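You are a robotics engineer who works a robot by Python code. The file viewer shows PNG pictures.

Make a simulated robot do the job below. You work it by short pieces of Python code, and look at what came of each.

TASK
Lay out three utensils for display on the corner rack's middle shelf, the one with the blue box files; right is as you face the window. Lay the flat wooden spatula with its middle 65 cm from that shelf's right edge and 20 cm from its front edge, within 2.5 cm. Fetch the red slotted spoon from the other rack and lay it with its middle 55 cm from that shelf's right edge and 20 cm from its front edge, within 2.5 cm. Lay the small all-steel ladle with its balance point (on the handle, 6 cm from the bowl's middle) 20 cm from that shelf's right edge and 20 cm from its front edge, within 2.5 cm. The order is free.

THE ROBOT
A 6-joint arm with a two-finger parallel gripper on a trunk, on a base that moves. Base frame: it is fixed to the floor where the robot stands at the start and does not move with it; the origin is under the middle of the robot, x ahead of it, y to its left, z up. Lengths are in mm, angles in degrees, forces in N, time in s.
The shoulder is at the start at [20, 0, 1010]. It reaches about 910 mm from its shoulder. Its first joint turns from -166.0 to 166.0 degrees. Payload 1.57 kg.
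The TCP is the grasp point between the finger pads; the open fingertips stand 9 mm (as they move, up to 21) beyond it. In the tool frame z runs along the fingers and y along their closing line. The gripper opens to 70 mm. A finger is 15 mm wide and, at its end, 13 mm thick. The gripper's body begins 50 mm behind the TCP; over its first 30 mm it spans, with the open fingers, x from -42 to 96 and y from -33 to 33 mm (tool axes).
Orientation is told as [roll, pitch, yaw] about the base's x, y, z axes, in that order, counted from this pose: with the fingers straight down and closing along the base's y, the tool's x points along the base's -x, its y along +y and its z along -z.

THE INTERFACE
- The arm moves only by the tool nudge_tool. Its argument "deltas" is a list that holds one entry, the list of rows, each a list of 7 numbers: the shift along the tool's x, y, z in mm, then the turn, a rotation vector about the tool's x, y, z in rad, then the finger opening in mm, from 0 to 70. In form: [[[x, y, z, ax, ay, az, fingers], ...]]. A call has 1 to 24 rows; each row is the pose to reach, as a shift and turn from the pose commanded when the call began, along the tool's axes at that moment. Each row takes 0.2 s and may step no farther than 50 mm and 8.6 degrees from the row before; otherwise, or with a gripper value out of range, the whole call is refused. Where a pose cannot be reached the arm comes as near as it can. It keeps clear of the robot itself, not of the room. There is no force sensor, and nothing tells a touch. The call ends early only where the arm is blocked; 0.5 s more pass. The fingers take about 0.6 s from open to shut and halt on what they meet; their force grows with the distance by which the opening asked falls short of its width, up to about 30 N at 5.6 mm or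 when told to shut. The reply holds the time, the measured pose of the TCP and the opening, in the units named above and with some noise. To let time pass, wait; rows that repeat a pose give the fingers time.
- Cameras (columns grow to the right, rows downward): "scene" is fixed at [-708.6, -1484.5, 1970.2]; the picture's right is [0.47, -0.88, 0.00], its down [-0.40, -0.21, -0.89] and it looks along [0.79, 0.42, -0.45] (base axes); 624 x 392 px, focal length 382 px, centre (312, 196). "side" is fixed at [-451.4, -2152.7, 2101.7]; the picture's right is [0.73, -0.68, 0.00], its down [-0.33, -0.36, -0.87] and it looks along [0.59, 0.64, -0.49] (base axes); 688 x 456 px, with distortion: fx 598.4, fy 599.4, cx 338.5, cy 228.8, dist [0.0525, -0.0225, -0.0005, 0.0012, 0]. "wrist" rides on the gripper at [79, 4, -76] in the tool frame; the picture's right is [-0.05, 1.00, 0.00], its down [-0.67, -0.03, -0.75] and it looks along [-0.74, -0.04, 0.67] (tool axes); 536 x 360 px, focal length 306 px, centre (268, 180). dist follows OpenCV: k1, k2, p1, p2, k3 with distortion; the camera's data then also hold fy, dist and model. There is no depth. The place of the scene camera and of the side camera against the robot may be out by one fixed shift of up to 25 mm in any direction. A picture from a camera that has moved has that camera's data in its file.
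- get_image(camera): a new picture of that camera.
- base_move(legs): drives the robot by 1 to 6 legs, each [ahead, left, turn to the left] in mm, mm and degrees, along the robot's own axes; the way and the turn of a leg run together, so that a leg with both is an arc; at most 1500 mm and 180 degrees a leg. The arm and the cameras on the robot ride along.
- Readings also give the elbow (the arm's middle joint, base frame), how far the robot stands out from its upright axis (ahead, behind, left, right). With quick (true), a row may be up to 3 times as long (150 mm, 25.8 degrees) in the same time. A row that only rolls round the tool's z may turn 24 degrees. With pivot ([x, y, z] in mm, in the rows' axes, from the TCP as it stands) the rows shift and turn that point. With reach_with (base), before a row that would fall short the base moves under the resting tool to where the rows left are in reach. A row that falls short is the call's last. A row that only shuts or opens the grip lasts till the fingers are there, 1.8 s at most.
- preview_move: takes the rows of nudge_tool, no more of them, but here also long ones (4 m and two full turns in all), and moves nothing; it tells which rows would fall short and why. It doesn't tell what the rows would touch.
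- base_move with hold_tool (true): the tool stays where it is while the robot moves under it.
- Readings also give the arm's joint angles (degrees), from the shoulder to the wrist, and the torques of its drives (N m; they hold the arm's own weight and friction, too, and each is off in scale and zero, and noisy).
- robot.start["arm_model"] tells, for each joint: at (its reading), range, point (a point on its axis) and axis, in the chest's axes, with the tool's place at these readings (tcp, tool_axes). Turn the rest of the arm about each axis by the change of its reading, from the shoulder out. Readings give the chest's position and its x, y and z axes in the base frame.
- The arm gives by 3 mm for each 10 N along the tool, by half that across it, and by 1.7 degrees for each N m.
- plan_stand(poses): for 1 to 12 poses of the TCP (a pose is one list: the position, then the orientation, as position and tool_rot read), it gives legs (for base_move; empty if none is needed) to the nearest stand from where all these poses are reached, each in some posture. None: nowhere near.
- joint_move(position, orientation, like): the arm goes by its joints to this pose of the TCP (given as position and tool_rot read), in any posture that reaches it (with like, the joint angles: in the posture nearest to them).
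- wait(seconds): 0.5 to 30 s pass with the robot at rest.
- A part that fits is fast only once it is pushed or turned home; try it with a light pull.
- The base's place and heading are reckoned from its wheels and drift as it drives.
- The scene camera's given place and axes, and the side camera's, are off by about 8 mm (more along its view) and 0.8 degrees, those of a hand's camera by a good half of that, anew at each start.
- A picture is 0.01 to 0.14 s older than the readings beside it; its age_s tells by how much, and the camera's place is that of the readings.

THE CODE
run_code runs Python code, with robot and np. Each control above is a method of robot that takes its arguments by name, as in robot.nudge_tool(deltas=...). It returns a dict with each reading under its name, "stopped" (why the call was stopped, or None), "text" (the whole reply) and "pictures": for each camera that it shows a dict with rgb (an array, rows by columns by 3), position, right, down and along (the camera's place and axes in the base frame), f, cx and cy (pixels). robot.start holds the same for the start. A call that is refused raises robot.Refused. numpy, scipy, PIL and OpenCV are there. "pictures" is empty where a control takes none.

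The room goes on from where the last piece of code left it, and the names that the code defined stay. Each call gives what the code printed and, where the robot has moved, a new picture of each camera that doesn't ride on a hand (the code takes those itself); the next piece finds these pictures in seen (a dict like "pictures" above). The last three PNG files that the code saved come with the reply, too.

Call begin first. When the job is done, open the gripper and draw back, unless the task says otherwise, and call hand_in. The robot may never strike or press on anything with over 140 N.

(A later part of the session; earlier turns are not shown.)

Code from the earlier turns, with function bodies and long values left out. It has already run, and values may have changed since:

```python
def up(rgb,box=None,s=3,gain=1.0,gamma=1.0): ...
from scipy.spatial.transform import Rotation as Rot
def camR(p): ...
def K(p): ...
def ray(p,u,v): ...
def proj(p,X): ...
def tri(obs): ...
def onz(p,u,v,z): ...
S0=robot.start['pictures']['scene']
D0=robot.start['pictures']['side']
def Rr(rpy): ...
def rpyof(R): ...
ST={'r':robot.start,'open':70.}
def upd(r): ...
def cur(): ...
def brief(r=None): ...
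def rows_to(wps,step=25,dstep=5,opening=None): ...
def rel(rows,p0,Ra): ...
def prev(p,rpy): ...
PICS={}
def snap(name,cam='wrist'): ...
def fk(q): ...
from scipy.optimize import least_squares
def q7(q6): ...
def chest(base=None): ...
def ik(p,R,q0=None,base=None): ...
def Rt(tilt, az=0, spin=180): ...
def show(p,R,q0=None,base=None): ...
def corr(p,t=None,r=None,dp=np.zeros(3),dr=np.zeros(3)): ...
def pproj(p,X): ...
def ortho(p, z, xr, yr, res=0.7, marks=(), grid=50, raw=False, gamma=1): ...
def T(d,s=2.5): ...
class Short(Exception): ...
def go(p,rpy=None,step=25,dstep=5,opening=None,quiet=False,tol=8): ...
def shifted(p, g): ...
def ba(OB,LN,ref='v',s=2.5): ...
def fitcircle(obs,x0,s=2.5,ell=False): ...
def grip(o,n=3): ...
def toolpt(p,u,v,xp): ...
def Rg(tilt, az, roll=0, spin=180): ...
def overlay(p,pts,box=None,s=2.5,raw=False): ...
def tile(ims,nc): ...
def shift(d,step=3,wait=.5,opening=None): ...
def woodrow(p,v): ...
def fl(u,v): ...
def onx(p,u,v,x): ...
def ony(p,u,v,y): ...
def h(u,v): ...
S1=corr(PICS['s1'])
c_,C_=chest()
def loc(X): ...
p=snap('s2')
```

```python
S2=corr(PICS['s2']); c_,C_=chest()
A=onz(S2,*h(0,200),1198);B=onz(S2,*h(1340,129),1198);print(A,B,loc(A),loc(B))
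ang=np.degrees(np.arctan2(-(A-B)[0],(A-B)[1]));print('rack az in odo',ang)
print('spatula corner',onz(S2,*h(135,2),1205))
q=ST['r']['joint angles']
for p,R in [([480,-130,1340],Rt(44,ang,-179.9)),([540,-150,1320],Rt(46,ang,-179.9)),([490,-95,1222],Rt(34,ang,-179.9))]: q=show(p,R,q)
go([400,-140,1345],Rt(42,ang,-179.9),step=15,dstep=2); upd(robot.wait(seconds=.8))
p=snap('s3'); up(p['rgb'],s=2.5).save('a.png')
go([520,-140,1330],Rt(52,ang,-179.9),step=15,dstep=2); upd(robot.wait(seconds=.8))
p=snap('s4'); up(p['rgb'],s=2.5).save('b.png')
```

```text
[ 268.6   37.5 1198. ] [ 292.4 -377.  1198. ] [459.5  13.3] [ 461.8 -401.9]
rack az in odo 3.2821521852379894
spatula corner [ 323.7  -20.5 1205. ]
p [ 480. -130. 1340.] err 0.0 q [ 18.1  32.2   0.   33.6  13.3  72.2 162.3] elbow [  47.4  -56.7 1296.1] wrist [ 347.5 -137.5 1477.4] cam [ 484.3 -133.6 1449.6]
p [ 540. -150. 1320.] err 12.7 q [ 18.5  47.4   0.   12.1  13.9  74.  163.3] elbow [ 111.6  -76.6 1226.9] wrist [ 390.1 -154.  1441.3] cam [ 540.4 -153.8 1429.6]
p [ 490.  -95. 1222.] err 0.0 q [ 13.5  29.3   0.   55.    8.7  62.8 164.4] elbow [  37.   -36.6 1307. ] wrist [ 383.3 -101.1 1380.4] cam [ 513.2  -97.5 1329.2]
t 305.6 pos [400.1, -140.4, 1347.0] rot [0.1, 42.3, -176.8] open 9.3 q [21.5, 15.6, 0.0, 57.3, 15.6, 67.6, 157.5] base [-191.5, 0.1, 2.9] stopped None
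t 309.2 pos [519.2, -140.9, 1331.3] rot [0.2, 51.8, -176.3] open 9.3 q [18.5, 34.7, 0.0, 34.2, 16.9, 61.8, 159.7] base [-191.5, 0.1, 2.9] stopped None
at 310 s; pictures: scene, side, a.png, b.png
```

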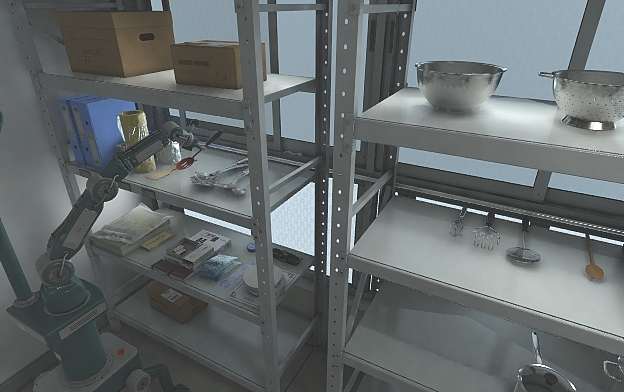

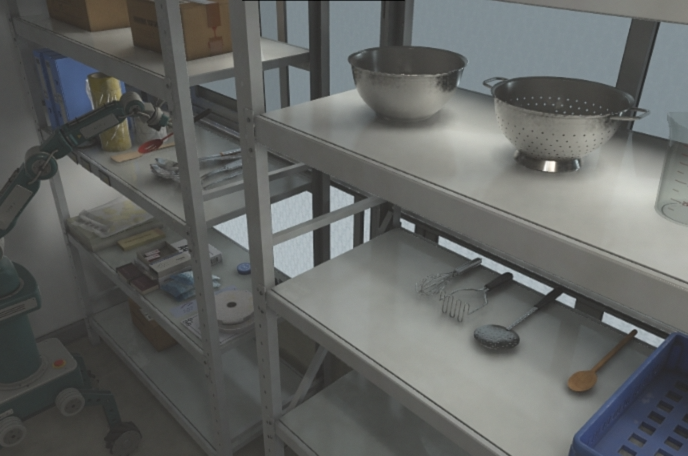

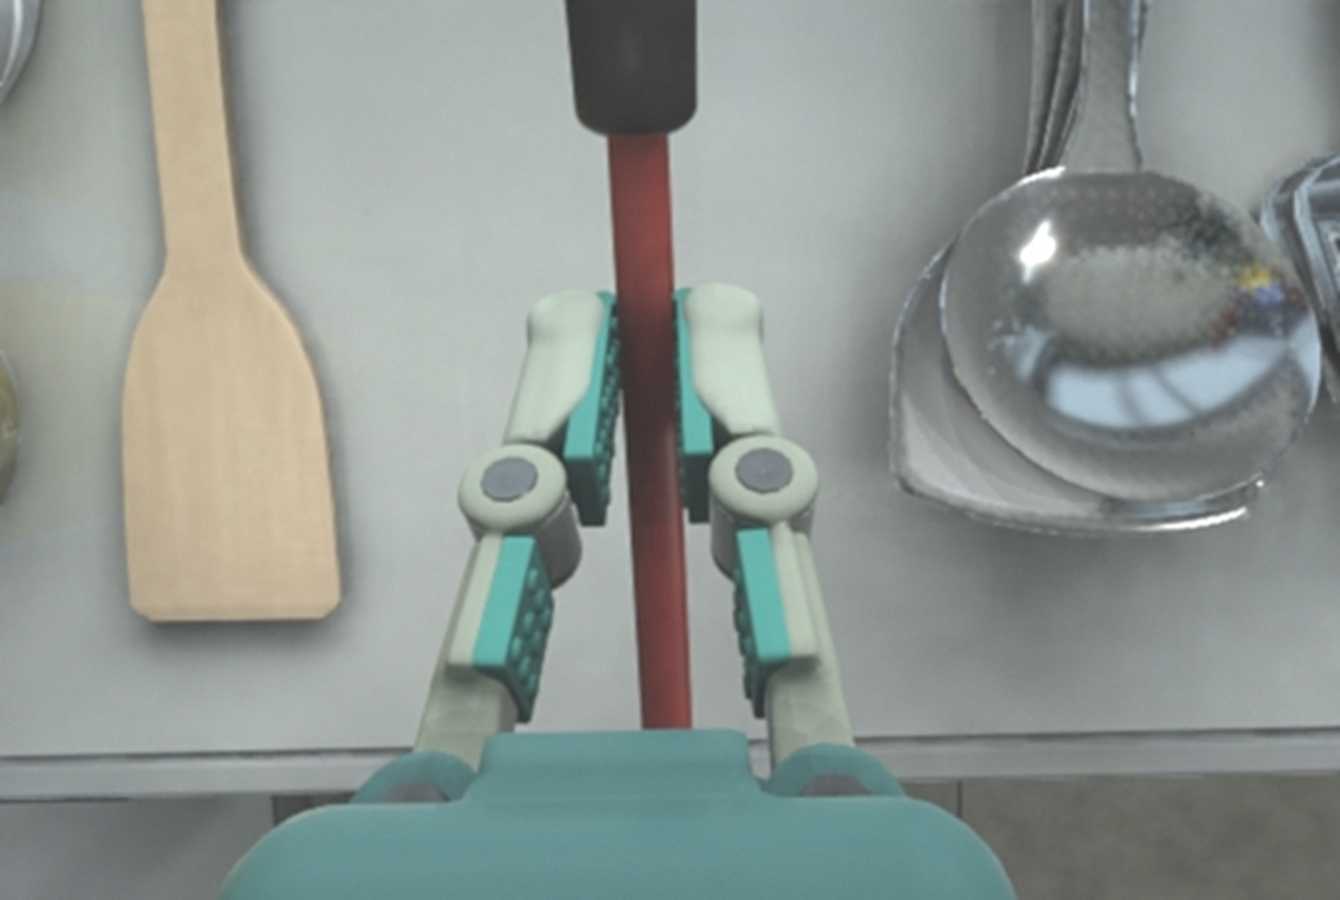

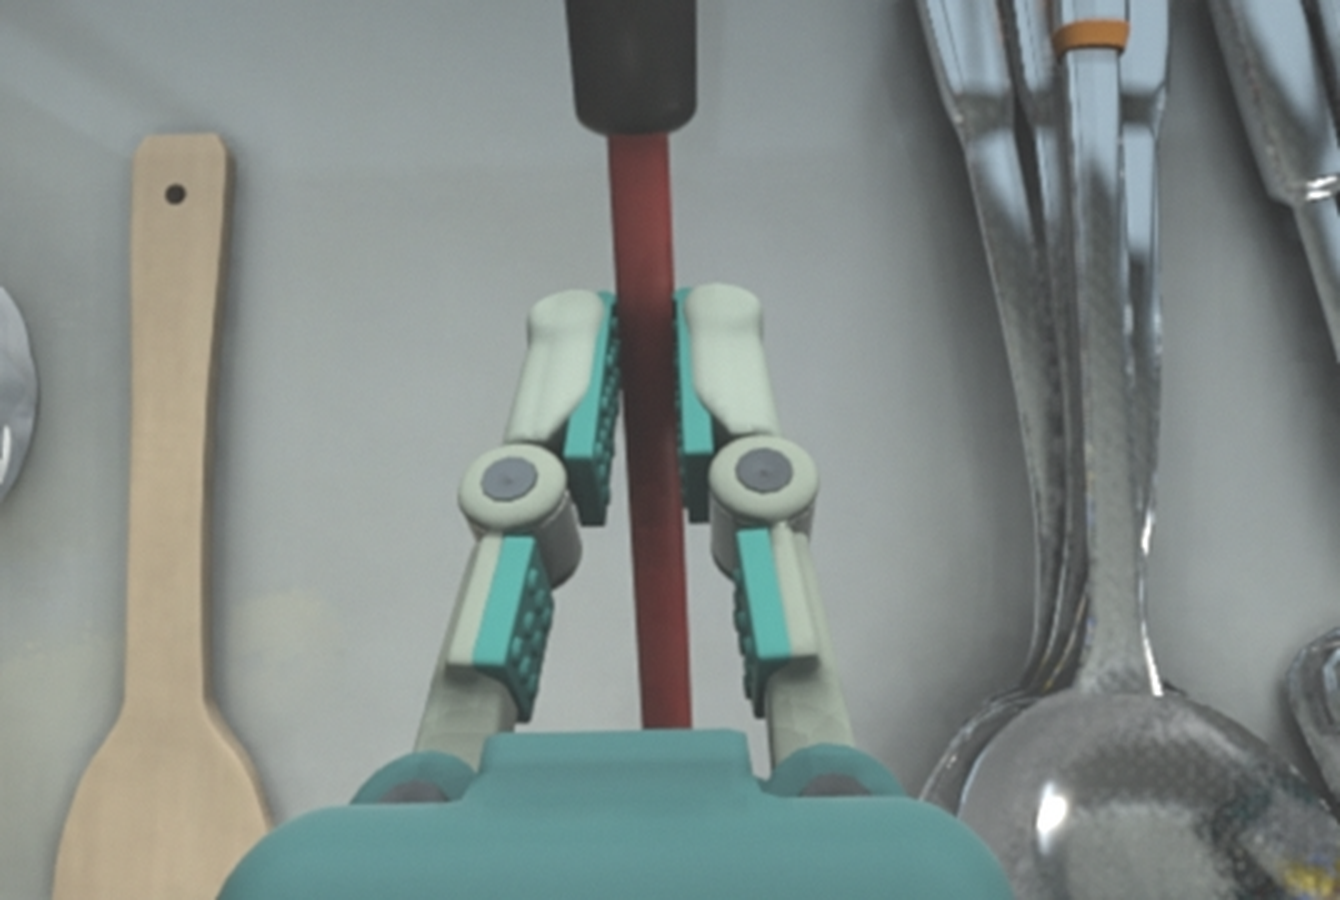

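```python
S3,S4=corr(PICS['s3']),corr(PICS['s4'])
pairs=[(onz(S4,*h(175,194),1206),(645,-23.5)),(onz(S4,*h(1091,35),1228.3),(668.6,-299.3)),(onz(S3,*h(150,620),1205.5),(365.5,7)),(onz(S3,*h(326,619),1205.5),(365,-52))]
lines=[onz(S3,*h(0,757),1198),onz(S3,*h(1340,729),1198),A,B]
def tf(g,X): return Rot.from_euler('z',g[2],degrees=True).as_matrix()[:2,:2]@np.array(X[:2])+g[:2]
def f(g): return np.r_[np.concatenate([tf(g,a)-b for a,b in pairs]),[tf(g,a)[0]-(313.8-0.0024*(tf(g,a)[1]+350)) for a in lines]]
so=least_squares(f,[40,0,-3]);G=so.x;print(G,so.fun)
def inv(X): return Rot.from_euler('z',-G[2],degrees=True).as_matrix()[:2,:2]@(np.array(X[:2])-G[:2])
tgt=inv([505.7,-119.5]);print(tgt)
RQ=Rt(33.8,-G[2],-179.9)
go([*tgt,1290],RQ,step=12,dstep=2)
go([*tgt,1235],RQ,step=8); upd(robot.wait(seconds=.8)); brief(); print(ST['r']['joint torques'])
p=snap('s5'); up(p['rgb'],s=2).save('a.png')
```

```text
[ 43.3 -12.6  -3.1] [-0.5 -0.9 -0.6  0.5 -0.3  1.3 -1.1 -0.9  0.8  0.3  0.7  0.7]
[467.5 -81.4]
t 312.4 pos [466.4, -79.0, 1287.5] rot [0.2, 34.1, -176.5] open 9.3 q [12.3, 27.5, 0.0, 46.7, 7.3, 72.5, 167.1] base [-191.6, 0.1, 2.9] stopped None
t 314.4 pos [467.3, -83.7, 1235.8] rot [0.2, 34.1, -176.9] open 9.3 q [12.5, 24.3, 0.0, 60.3, 7.7, 62.2, 166.0] base [-191.6, 0.1, 2.9] stopped None
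t 315.2 pos [467.3, -83.7, 1235.8] rot [0.2, 34.1, -176.9] open 9.3 q [12.5, 24.3, 0.0, 60.3, 7.7, 62.2, 166.0] base [-191.6, 0.1, 2.9] stopped None
[-0.13, -21.88, -1.07, -8.77, 0.1, -0.72, 0.07]
at 315 s; pictures: scene, side, a.png
```

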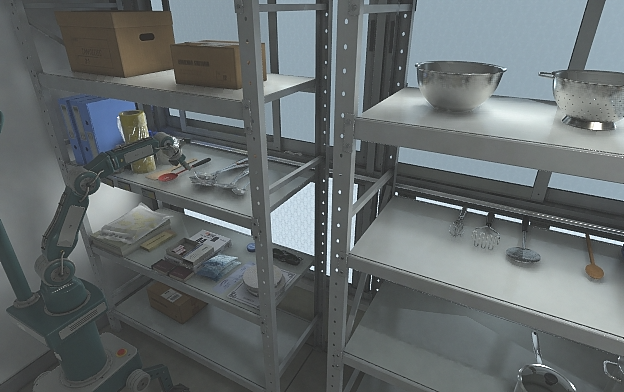

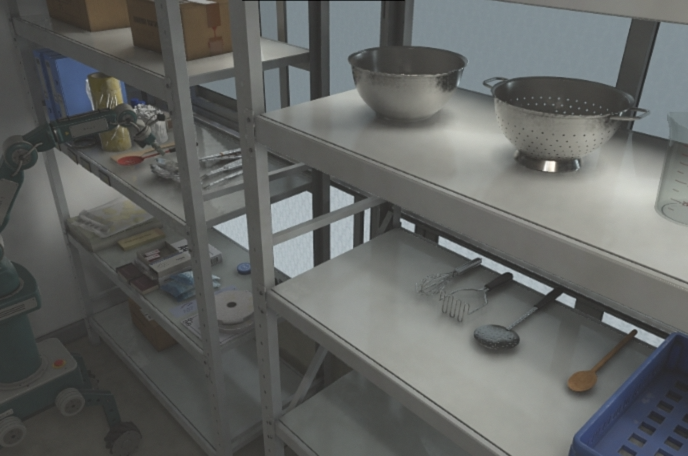

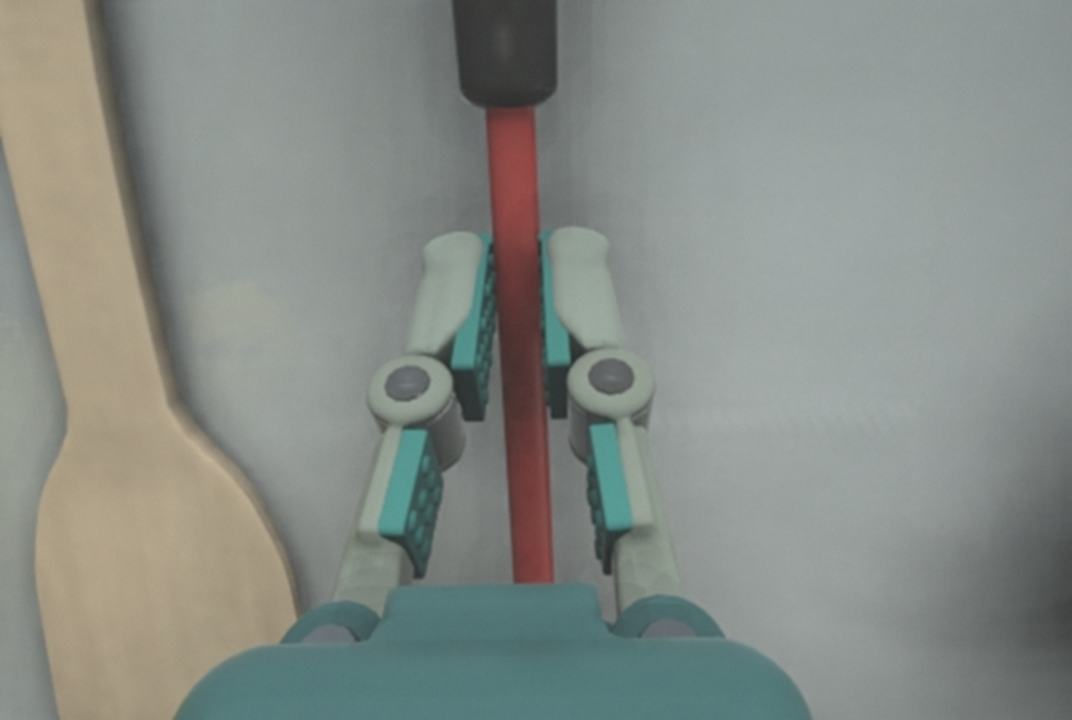

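```python
t0=ST['r']['joint torques'][1]; e0=ST['r']['joint torques'][3]
shift([0,1.5,-8],step=2)
for i in range(8):
    r=shift([0,0,-1.3])
    if r['joint torques'][1]>t0+1.2 or r['position'][2]<1221.3: break
grip(13,3); grip(26,4)
p=snap('s6'); up(p['rgb'],s=2).save('a.png')
shift([-10,0,35],step=6,wait=0)
go([420,-130,1380],Rt(58,-G[2],-179.9),step=20,opening=70); upd(robot.wait(seconds=.8))
def toshelf(p):
    q=corr(p);Rz=Rot.from_euler('z',G[2],degrees=True).as_matrix();q['position']=Rz@q['position']+[G[0],G[1],0]
    for k in('right','down','along'): q[k]=Rz@q[k]
    return q
TG=[(507,-19),(507,-119),(507,-469)]
p=snap('s7'); ortho(toshelf(p),1210,(280,780),(-450,150),0.5,TG,raw=True).save('b.png')
go([340,-120,1400],Rt(62,-G[2],-179.9),step=20); upd(robot.wait(seconds=.8))
p=snap('s8'); ortho(toshelf(p),1210,(280,780),(-450,150),0.5,TG,raw=True).save('c.png')
```

```text
[467.2, -81.6, 1229.0] [0.2, 34.1, -176.9] 9.3 [-0.13, -22.1, -1.07, -8.7, 0.12, -0.73, 0.09]
[469.7, -82.0, 1228.0] [0.2, 34.1, -176.9] 9.3 [-0.22, -21.8, -1.2, -8.68, 0.09, -0.71, 0.09]
[467.7, -81.9, 1227.9] [0.2, 34.1, -176.9] 9.3 [-0.18, -21.54, -1.05, -8.8, 0.13, -0.73, 0.1]
[467.9, -81.4, 1225.3] [0.2, 34.1, -176.9] 9.3 [0.0, -21.88, -1.06, -8.73, 0.11, -0.71, 0.1]
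[468.6, -80.8, 1223.8] [0.2, 34.0, -177.0] 9.3 [-0.13, -21.7, -1.25, -8.53, 0.1, -0.71, 0.1]
[468.8, -80.8, 1223.3] [0.2, 34.1, -177.0] 9.3 [-0.04, -19.82, -1.29, -7.06, 0.03, -0.35, 0.08]
opening 13.3
opening 26.1
[458.1, -81.1, 1257.3] [0.1, 33.4, -177.0] 26.1 [0.33, -21.06, -1.16, -8.18, 0.17, -0.68, 0.05]
t 327.6 pos [418.9, -130.4, 1379.3] rot [0.2, 58.3, -176.6] open 70.2 q [21.2, 11.8, 0.0, 63.9, 23.7, 50.3, 152.6] base [-191.6, 0.1, 2.9] stopped None
t 330.5 pos [339.4, -121.6, 1398.3] rot [-0.1, 61.8, -176.9] open 70.2 q [24.1, -2.3, 0.0, 79.4, 29.7, 47.3, 146.9] base [-191.6, 0.1, 2.9] stopped None
at 331 s; pictures: scene, side, a.png, b.png, c.png
```

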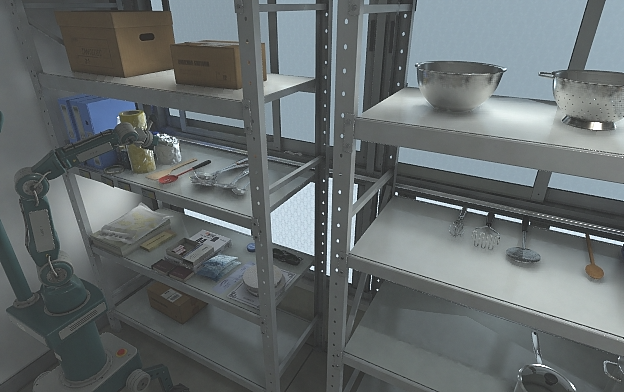

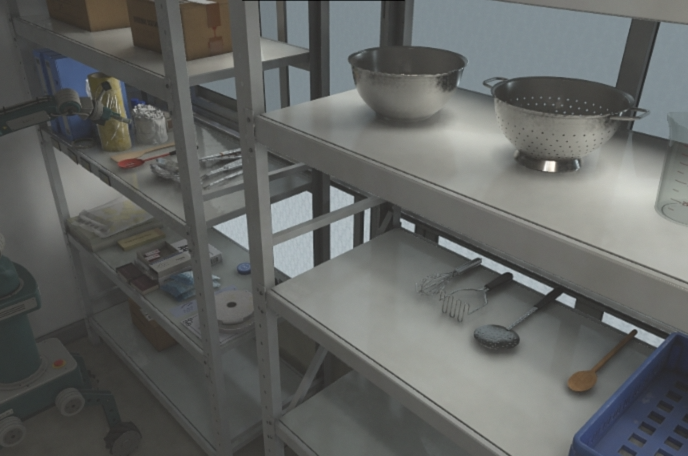

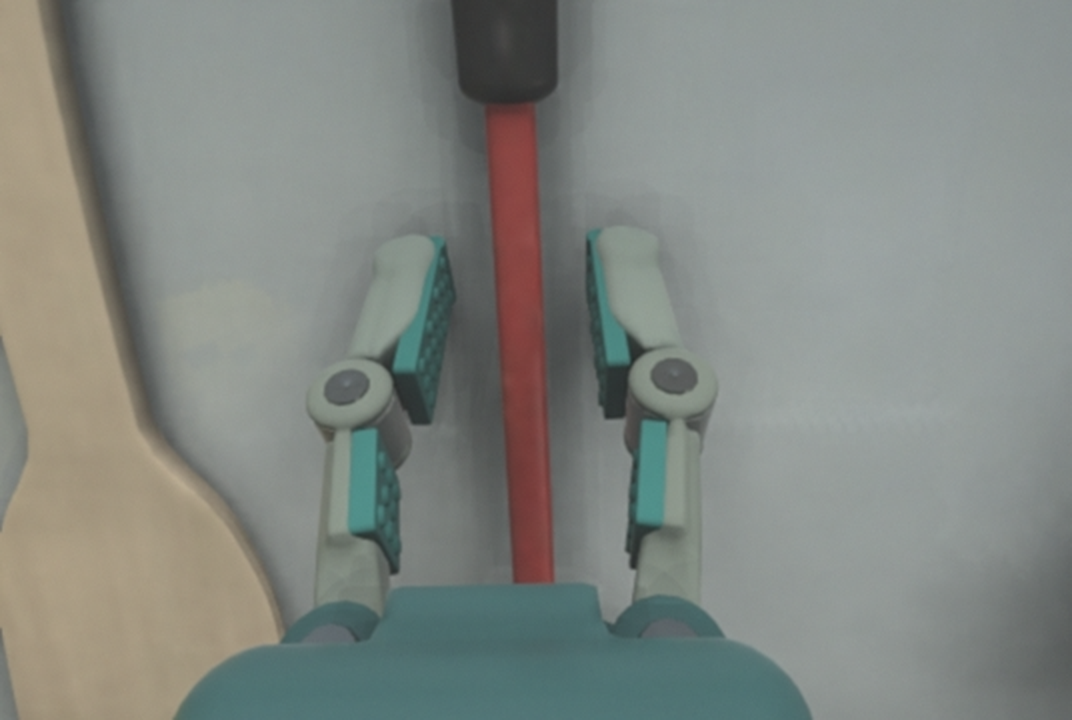

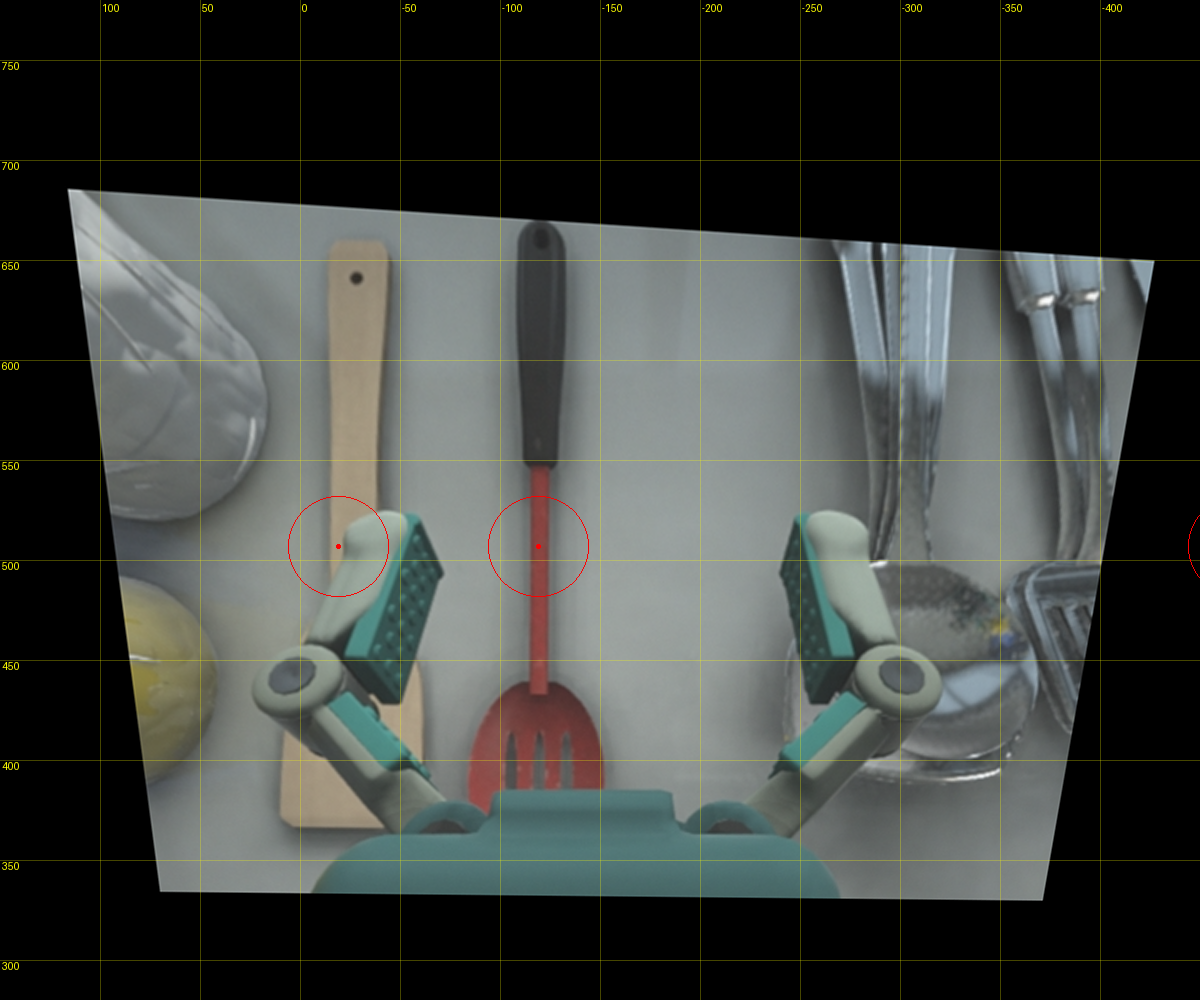

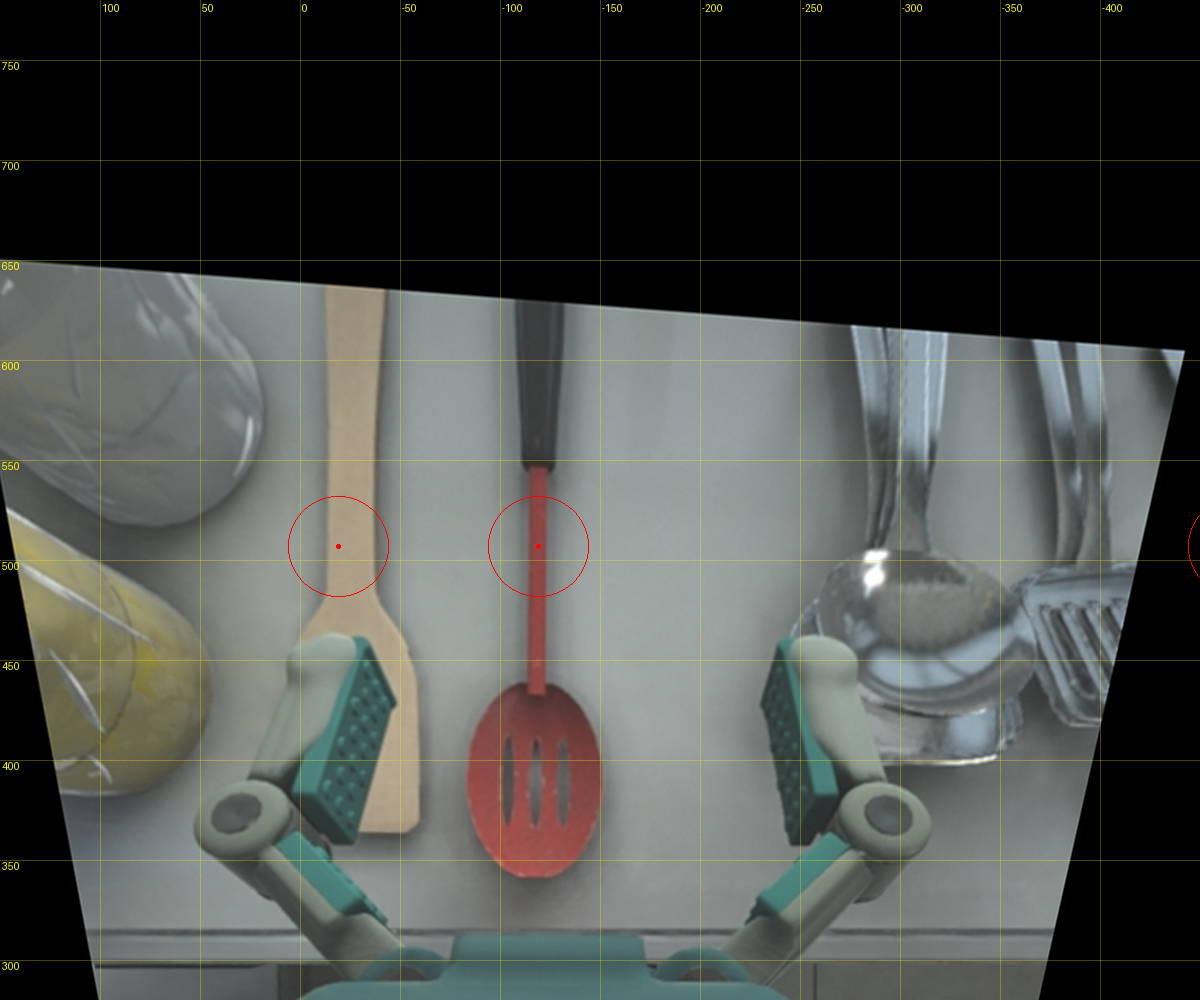

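```python
show([330,-370,1390],Rt(66,-20,-179.9))
go([330,-370,1390],Rt(66,-20,-179.9)); upd(robot.wait(seconds=.8))
p=snap('s9'); ortho(toshelf(p),1205,(280,780),(-720,-150),0.5,TG,raw=True).save('a.png')
go([140,-280,1350],Rt(30,-25,-179.9)); upd(robot.wait(seconds=2)); print(ST['r']['text'])
Sn=robot.get_image(camera='scene')['pictures']['scene']['rgb'];Dn=robot.get_image(camera='side')['pictures']['side']['rgb']
tile([up(S0['rgb'],s=1.3,gamma=.8),up(Sn,s=1.3,gamma=.8),up(np.abs(Sn.astype(int)-S0['rgb']).astype(np.uint8),s=1.3,gain=4)],2).save('b.png')
tile([up(D0['rgb'],s=1.2,gamma=.8),up(Dn,s=1.2,gamma=.8),up(np.abs(Dn.astype(int)-D0['rgb']).astype(np.uint8),s=1.2,gain=4)],2).save('c.png')
```

```text
p [ 330. -370. 1390.] err 0.0 q [ 45.8  12.7   0.   65.1  31.7  42.6 145.8] elbow [ -84.5  -77.9 1354.7] wrist [ 166.  -310.3 1467.7] cam [ 293.6 -360.9 1493.1]
t 334.5 pos [330.9, -368.9, 1391.3] rot [-0.4, 66.0, 159.9] open 70.2 q [45.7, 12.5, 0.0, 64.7, 31.5, 43.1, 146.3] base [-191.6, 0.2, 2.9] stopped None
t 337.6 pos [140.3, -276.7, 1349.5] rot [0.1, 30.7, 154.9] open 70.2 q [49.7, -6.9, 0.0, 79.8, 10.9, 78.4, 159.0] base [-191.6, 0.1, 2.9] stopped None
time: 339.6
position: [140.6, -279.1, 1349.9]
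tool_rot: [0.1, 30.7, 154.9]
opening: 70.2
joint angles: [49.8, -6.9, 0.0, 79.8, 10.9, 78.5, 158.9]
joint torques: [0.05, -10.01, -1.06, -7.54, 0.18, -0.53, 0.11]
elbow: [-175.6, 3.8, 1372.3]
robot x, y, heading: [-191.6, 0.1, 2.9]
stands out: [373.0, 373.0, 331.0, 341.0]
chest position: [-189.2, -0.8, 1008.4]
chest axes: [[0.9987, 0.0519, -0.0005], [-0.0519, 0.9987, 0.0], [0.0005, 0.0001, 1.0]]
at 340 s; pictures: scene, side, a.png, b.png, c.png
```

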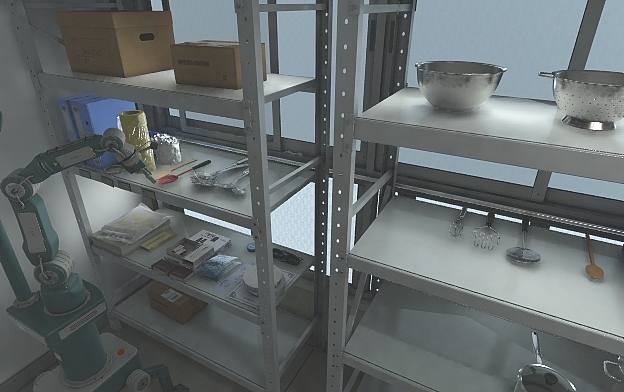

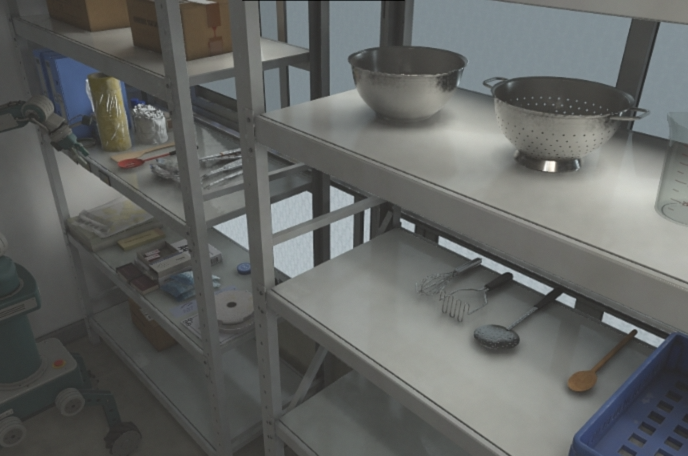

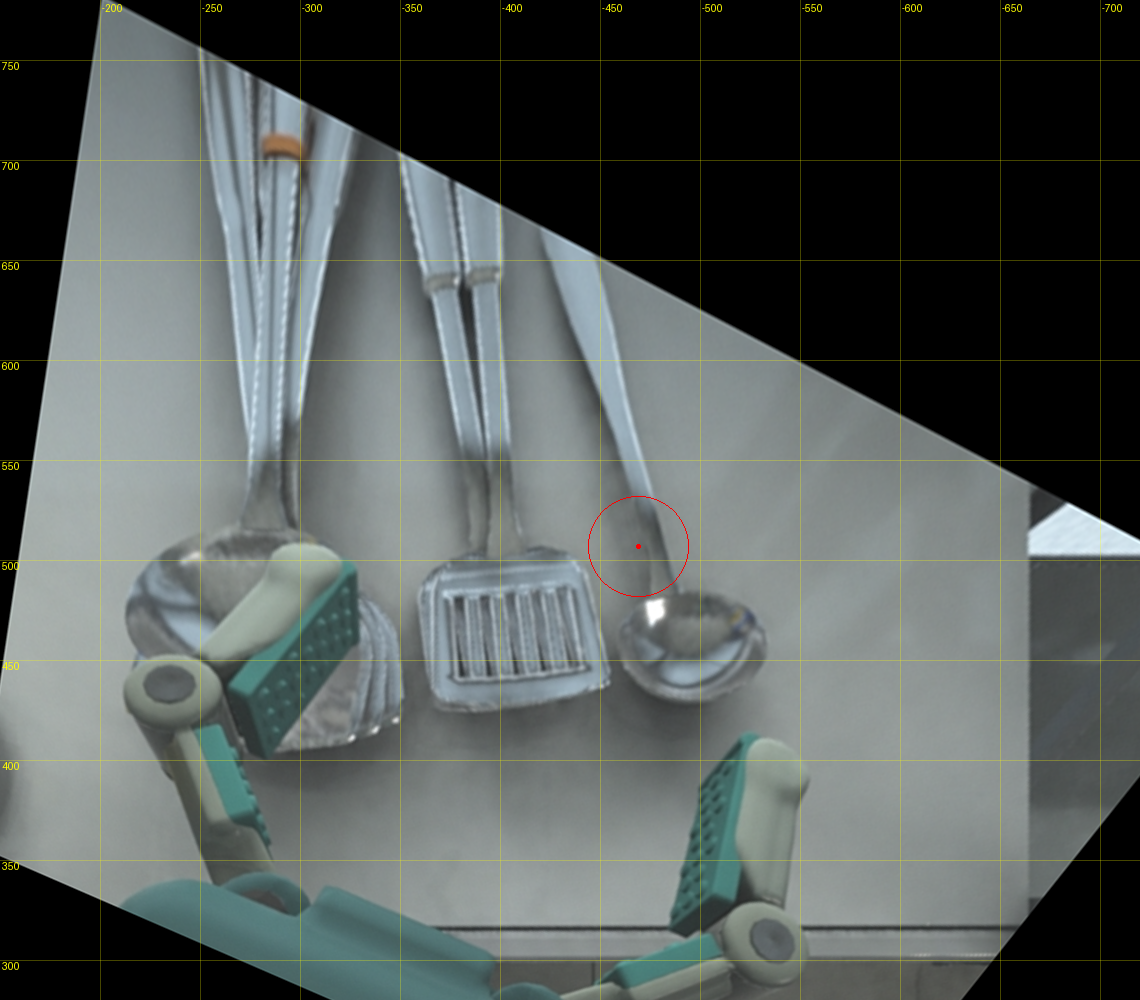

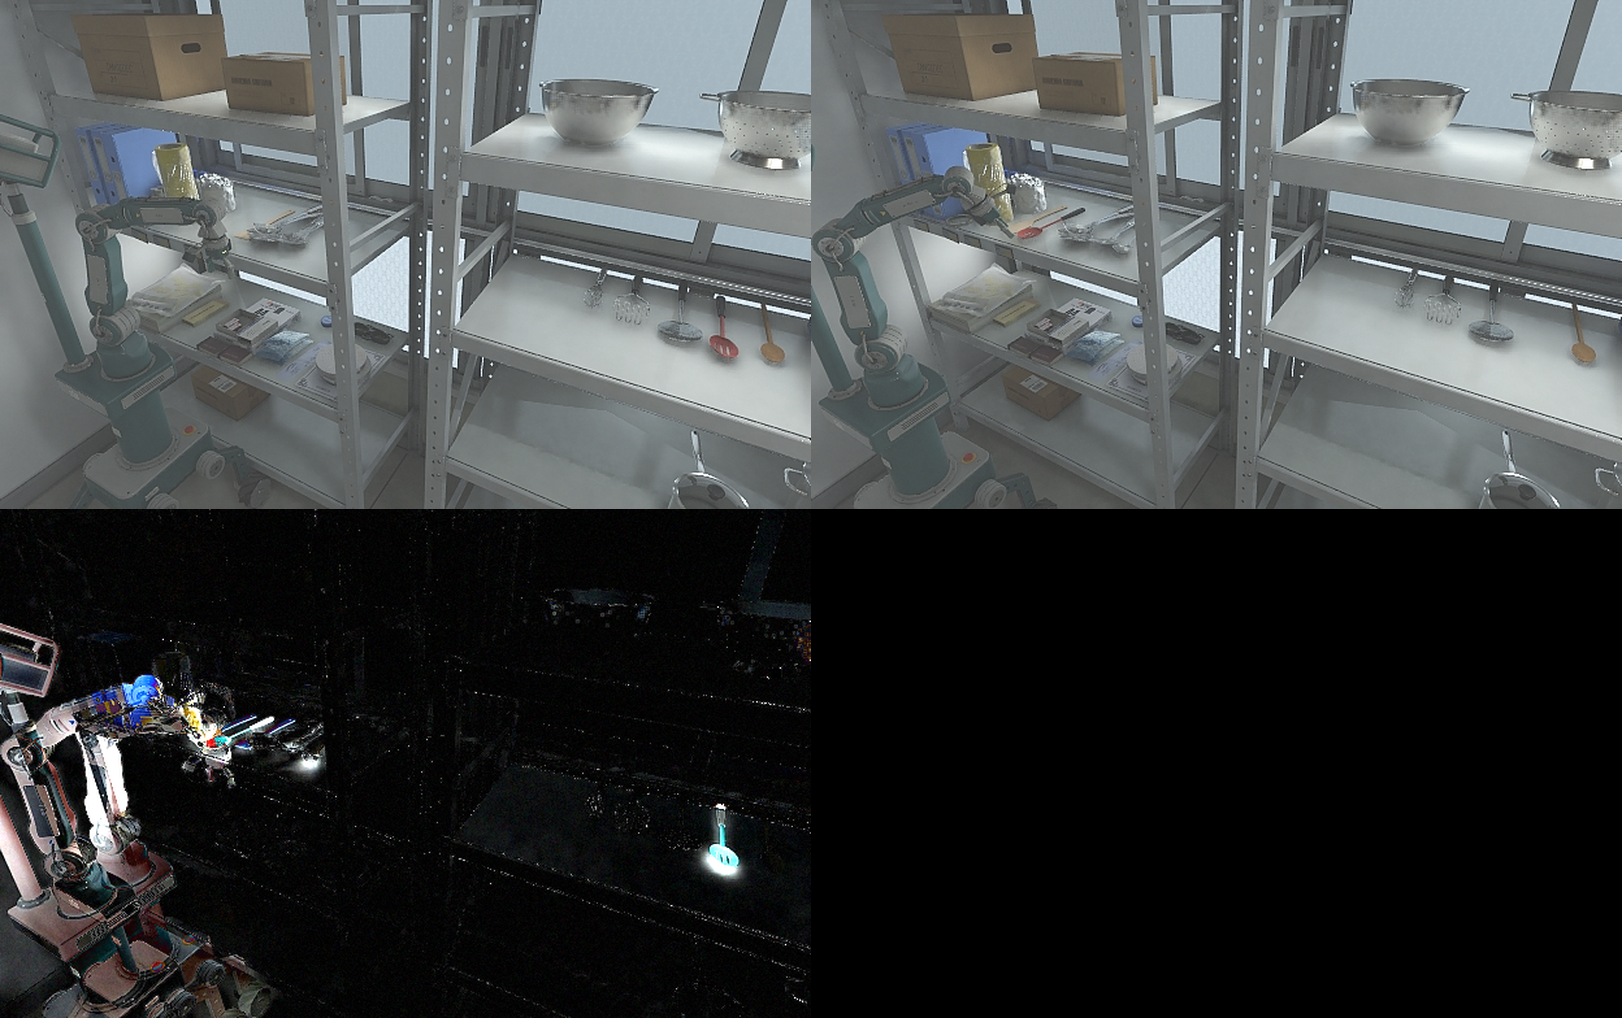

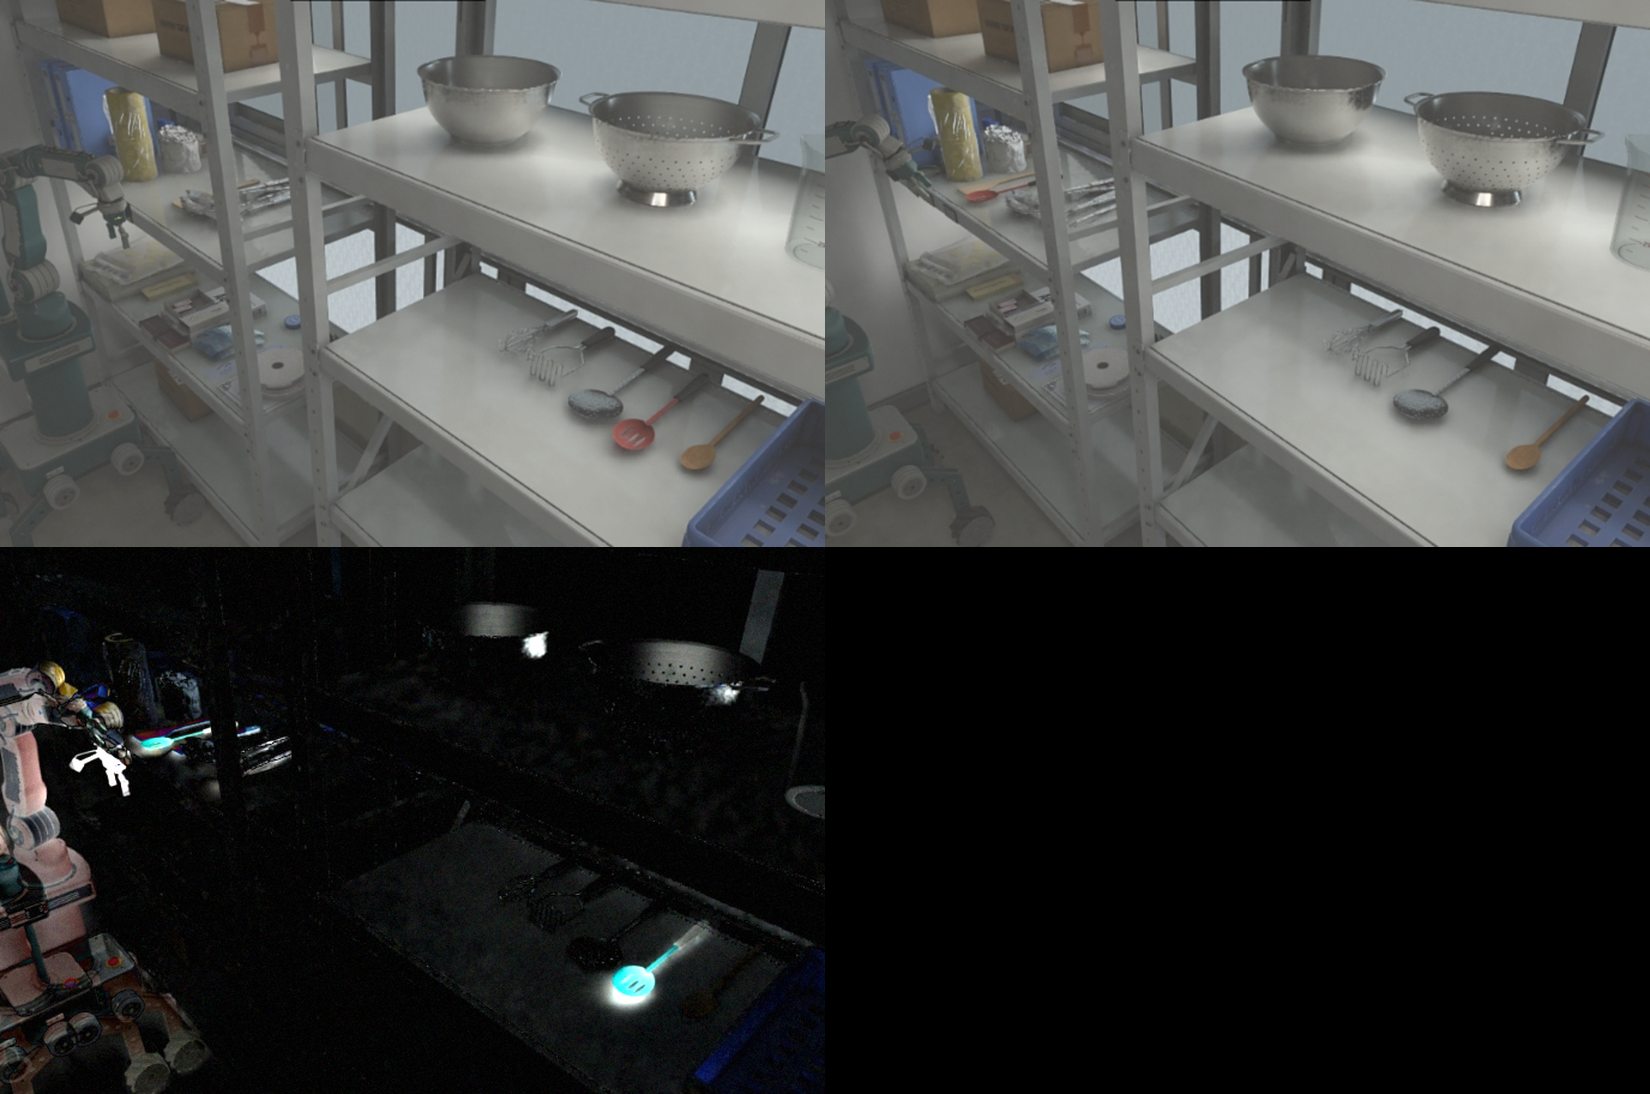

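Request:
hand_in()

```text
Handed in.
```

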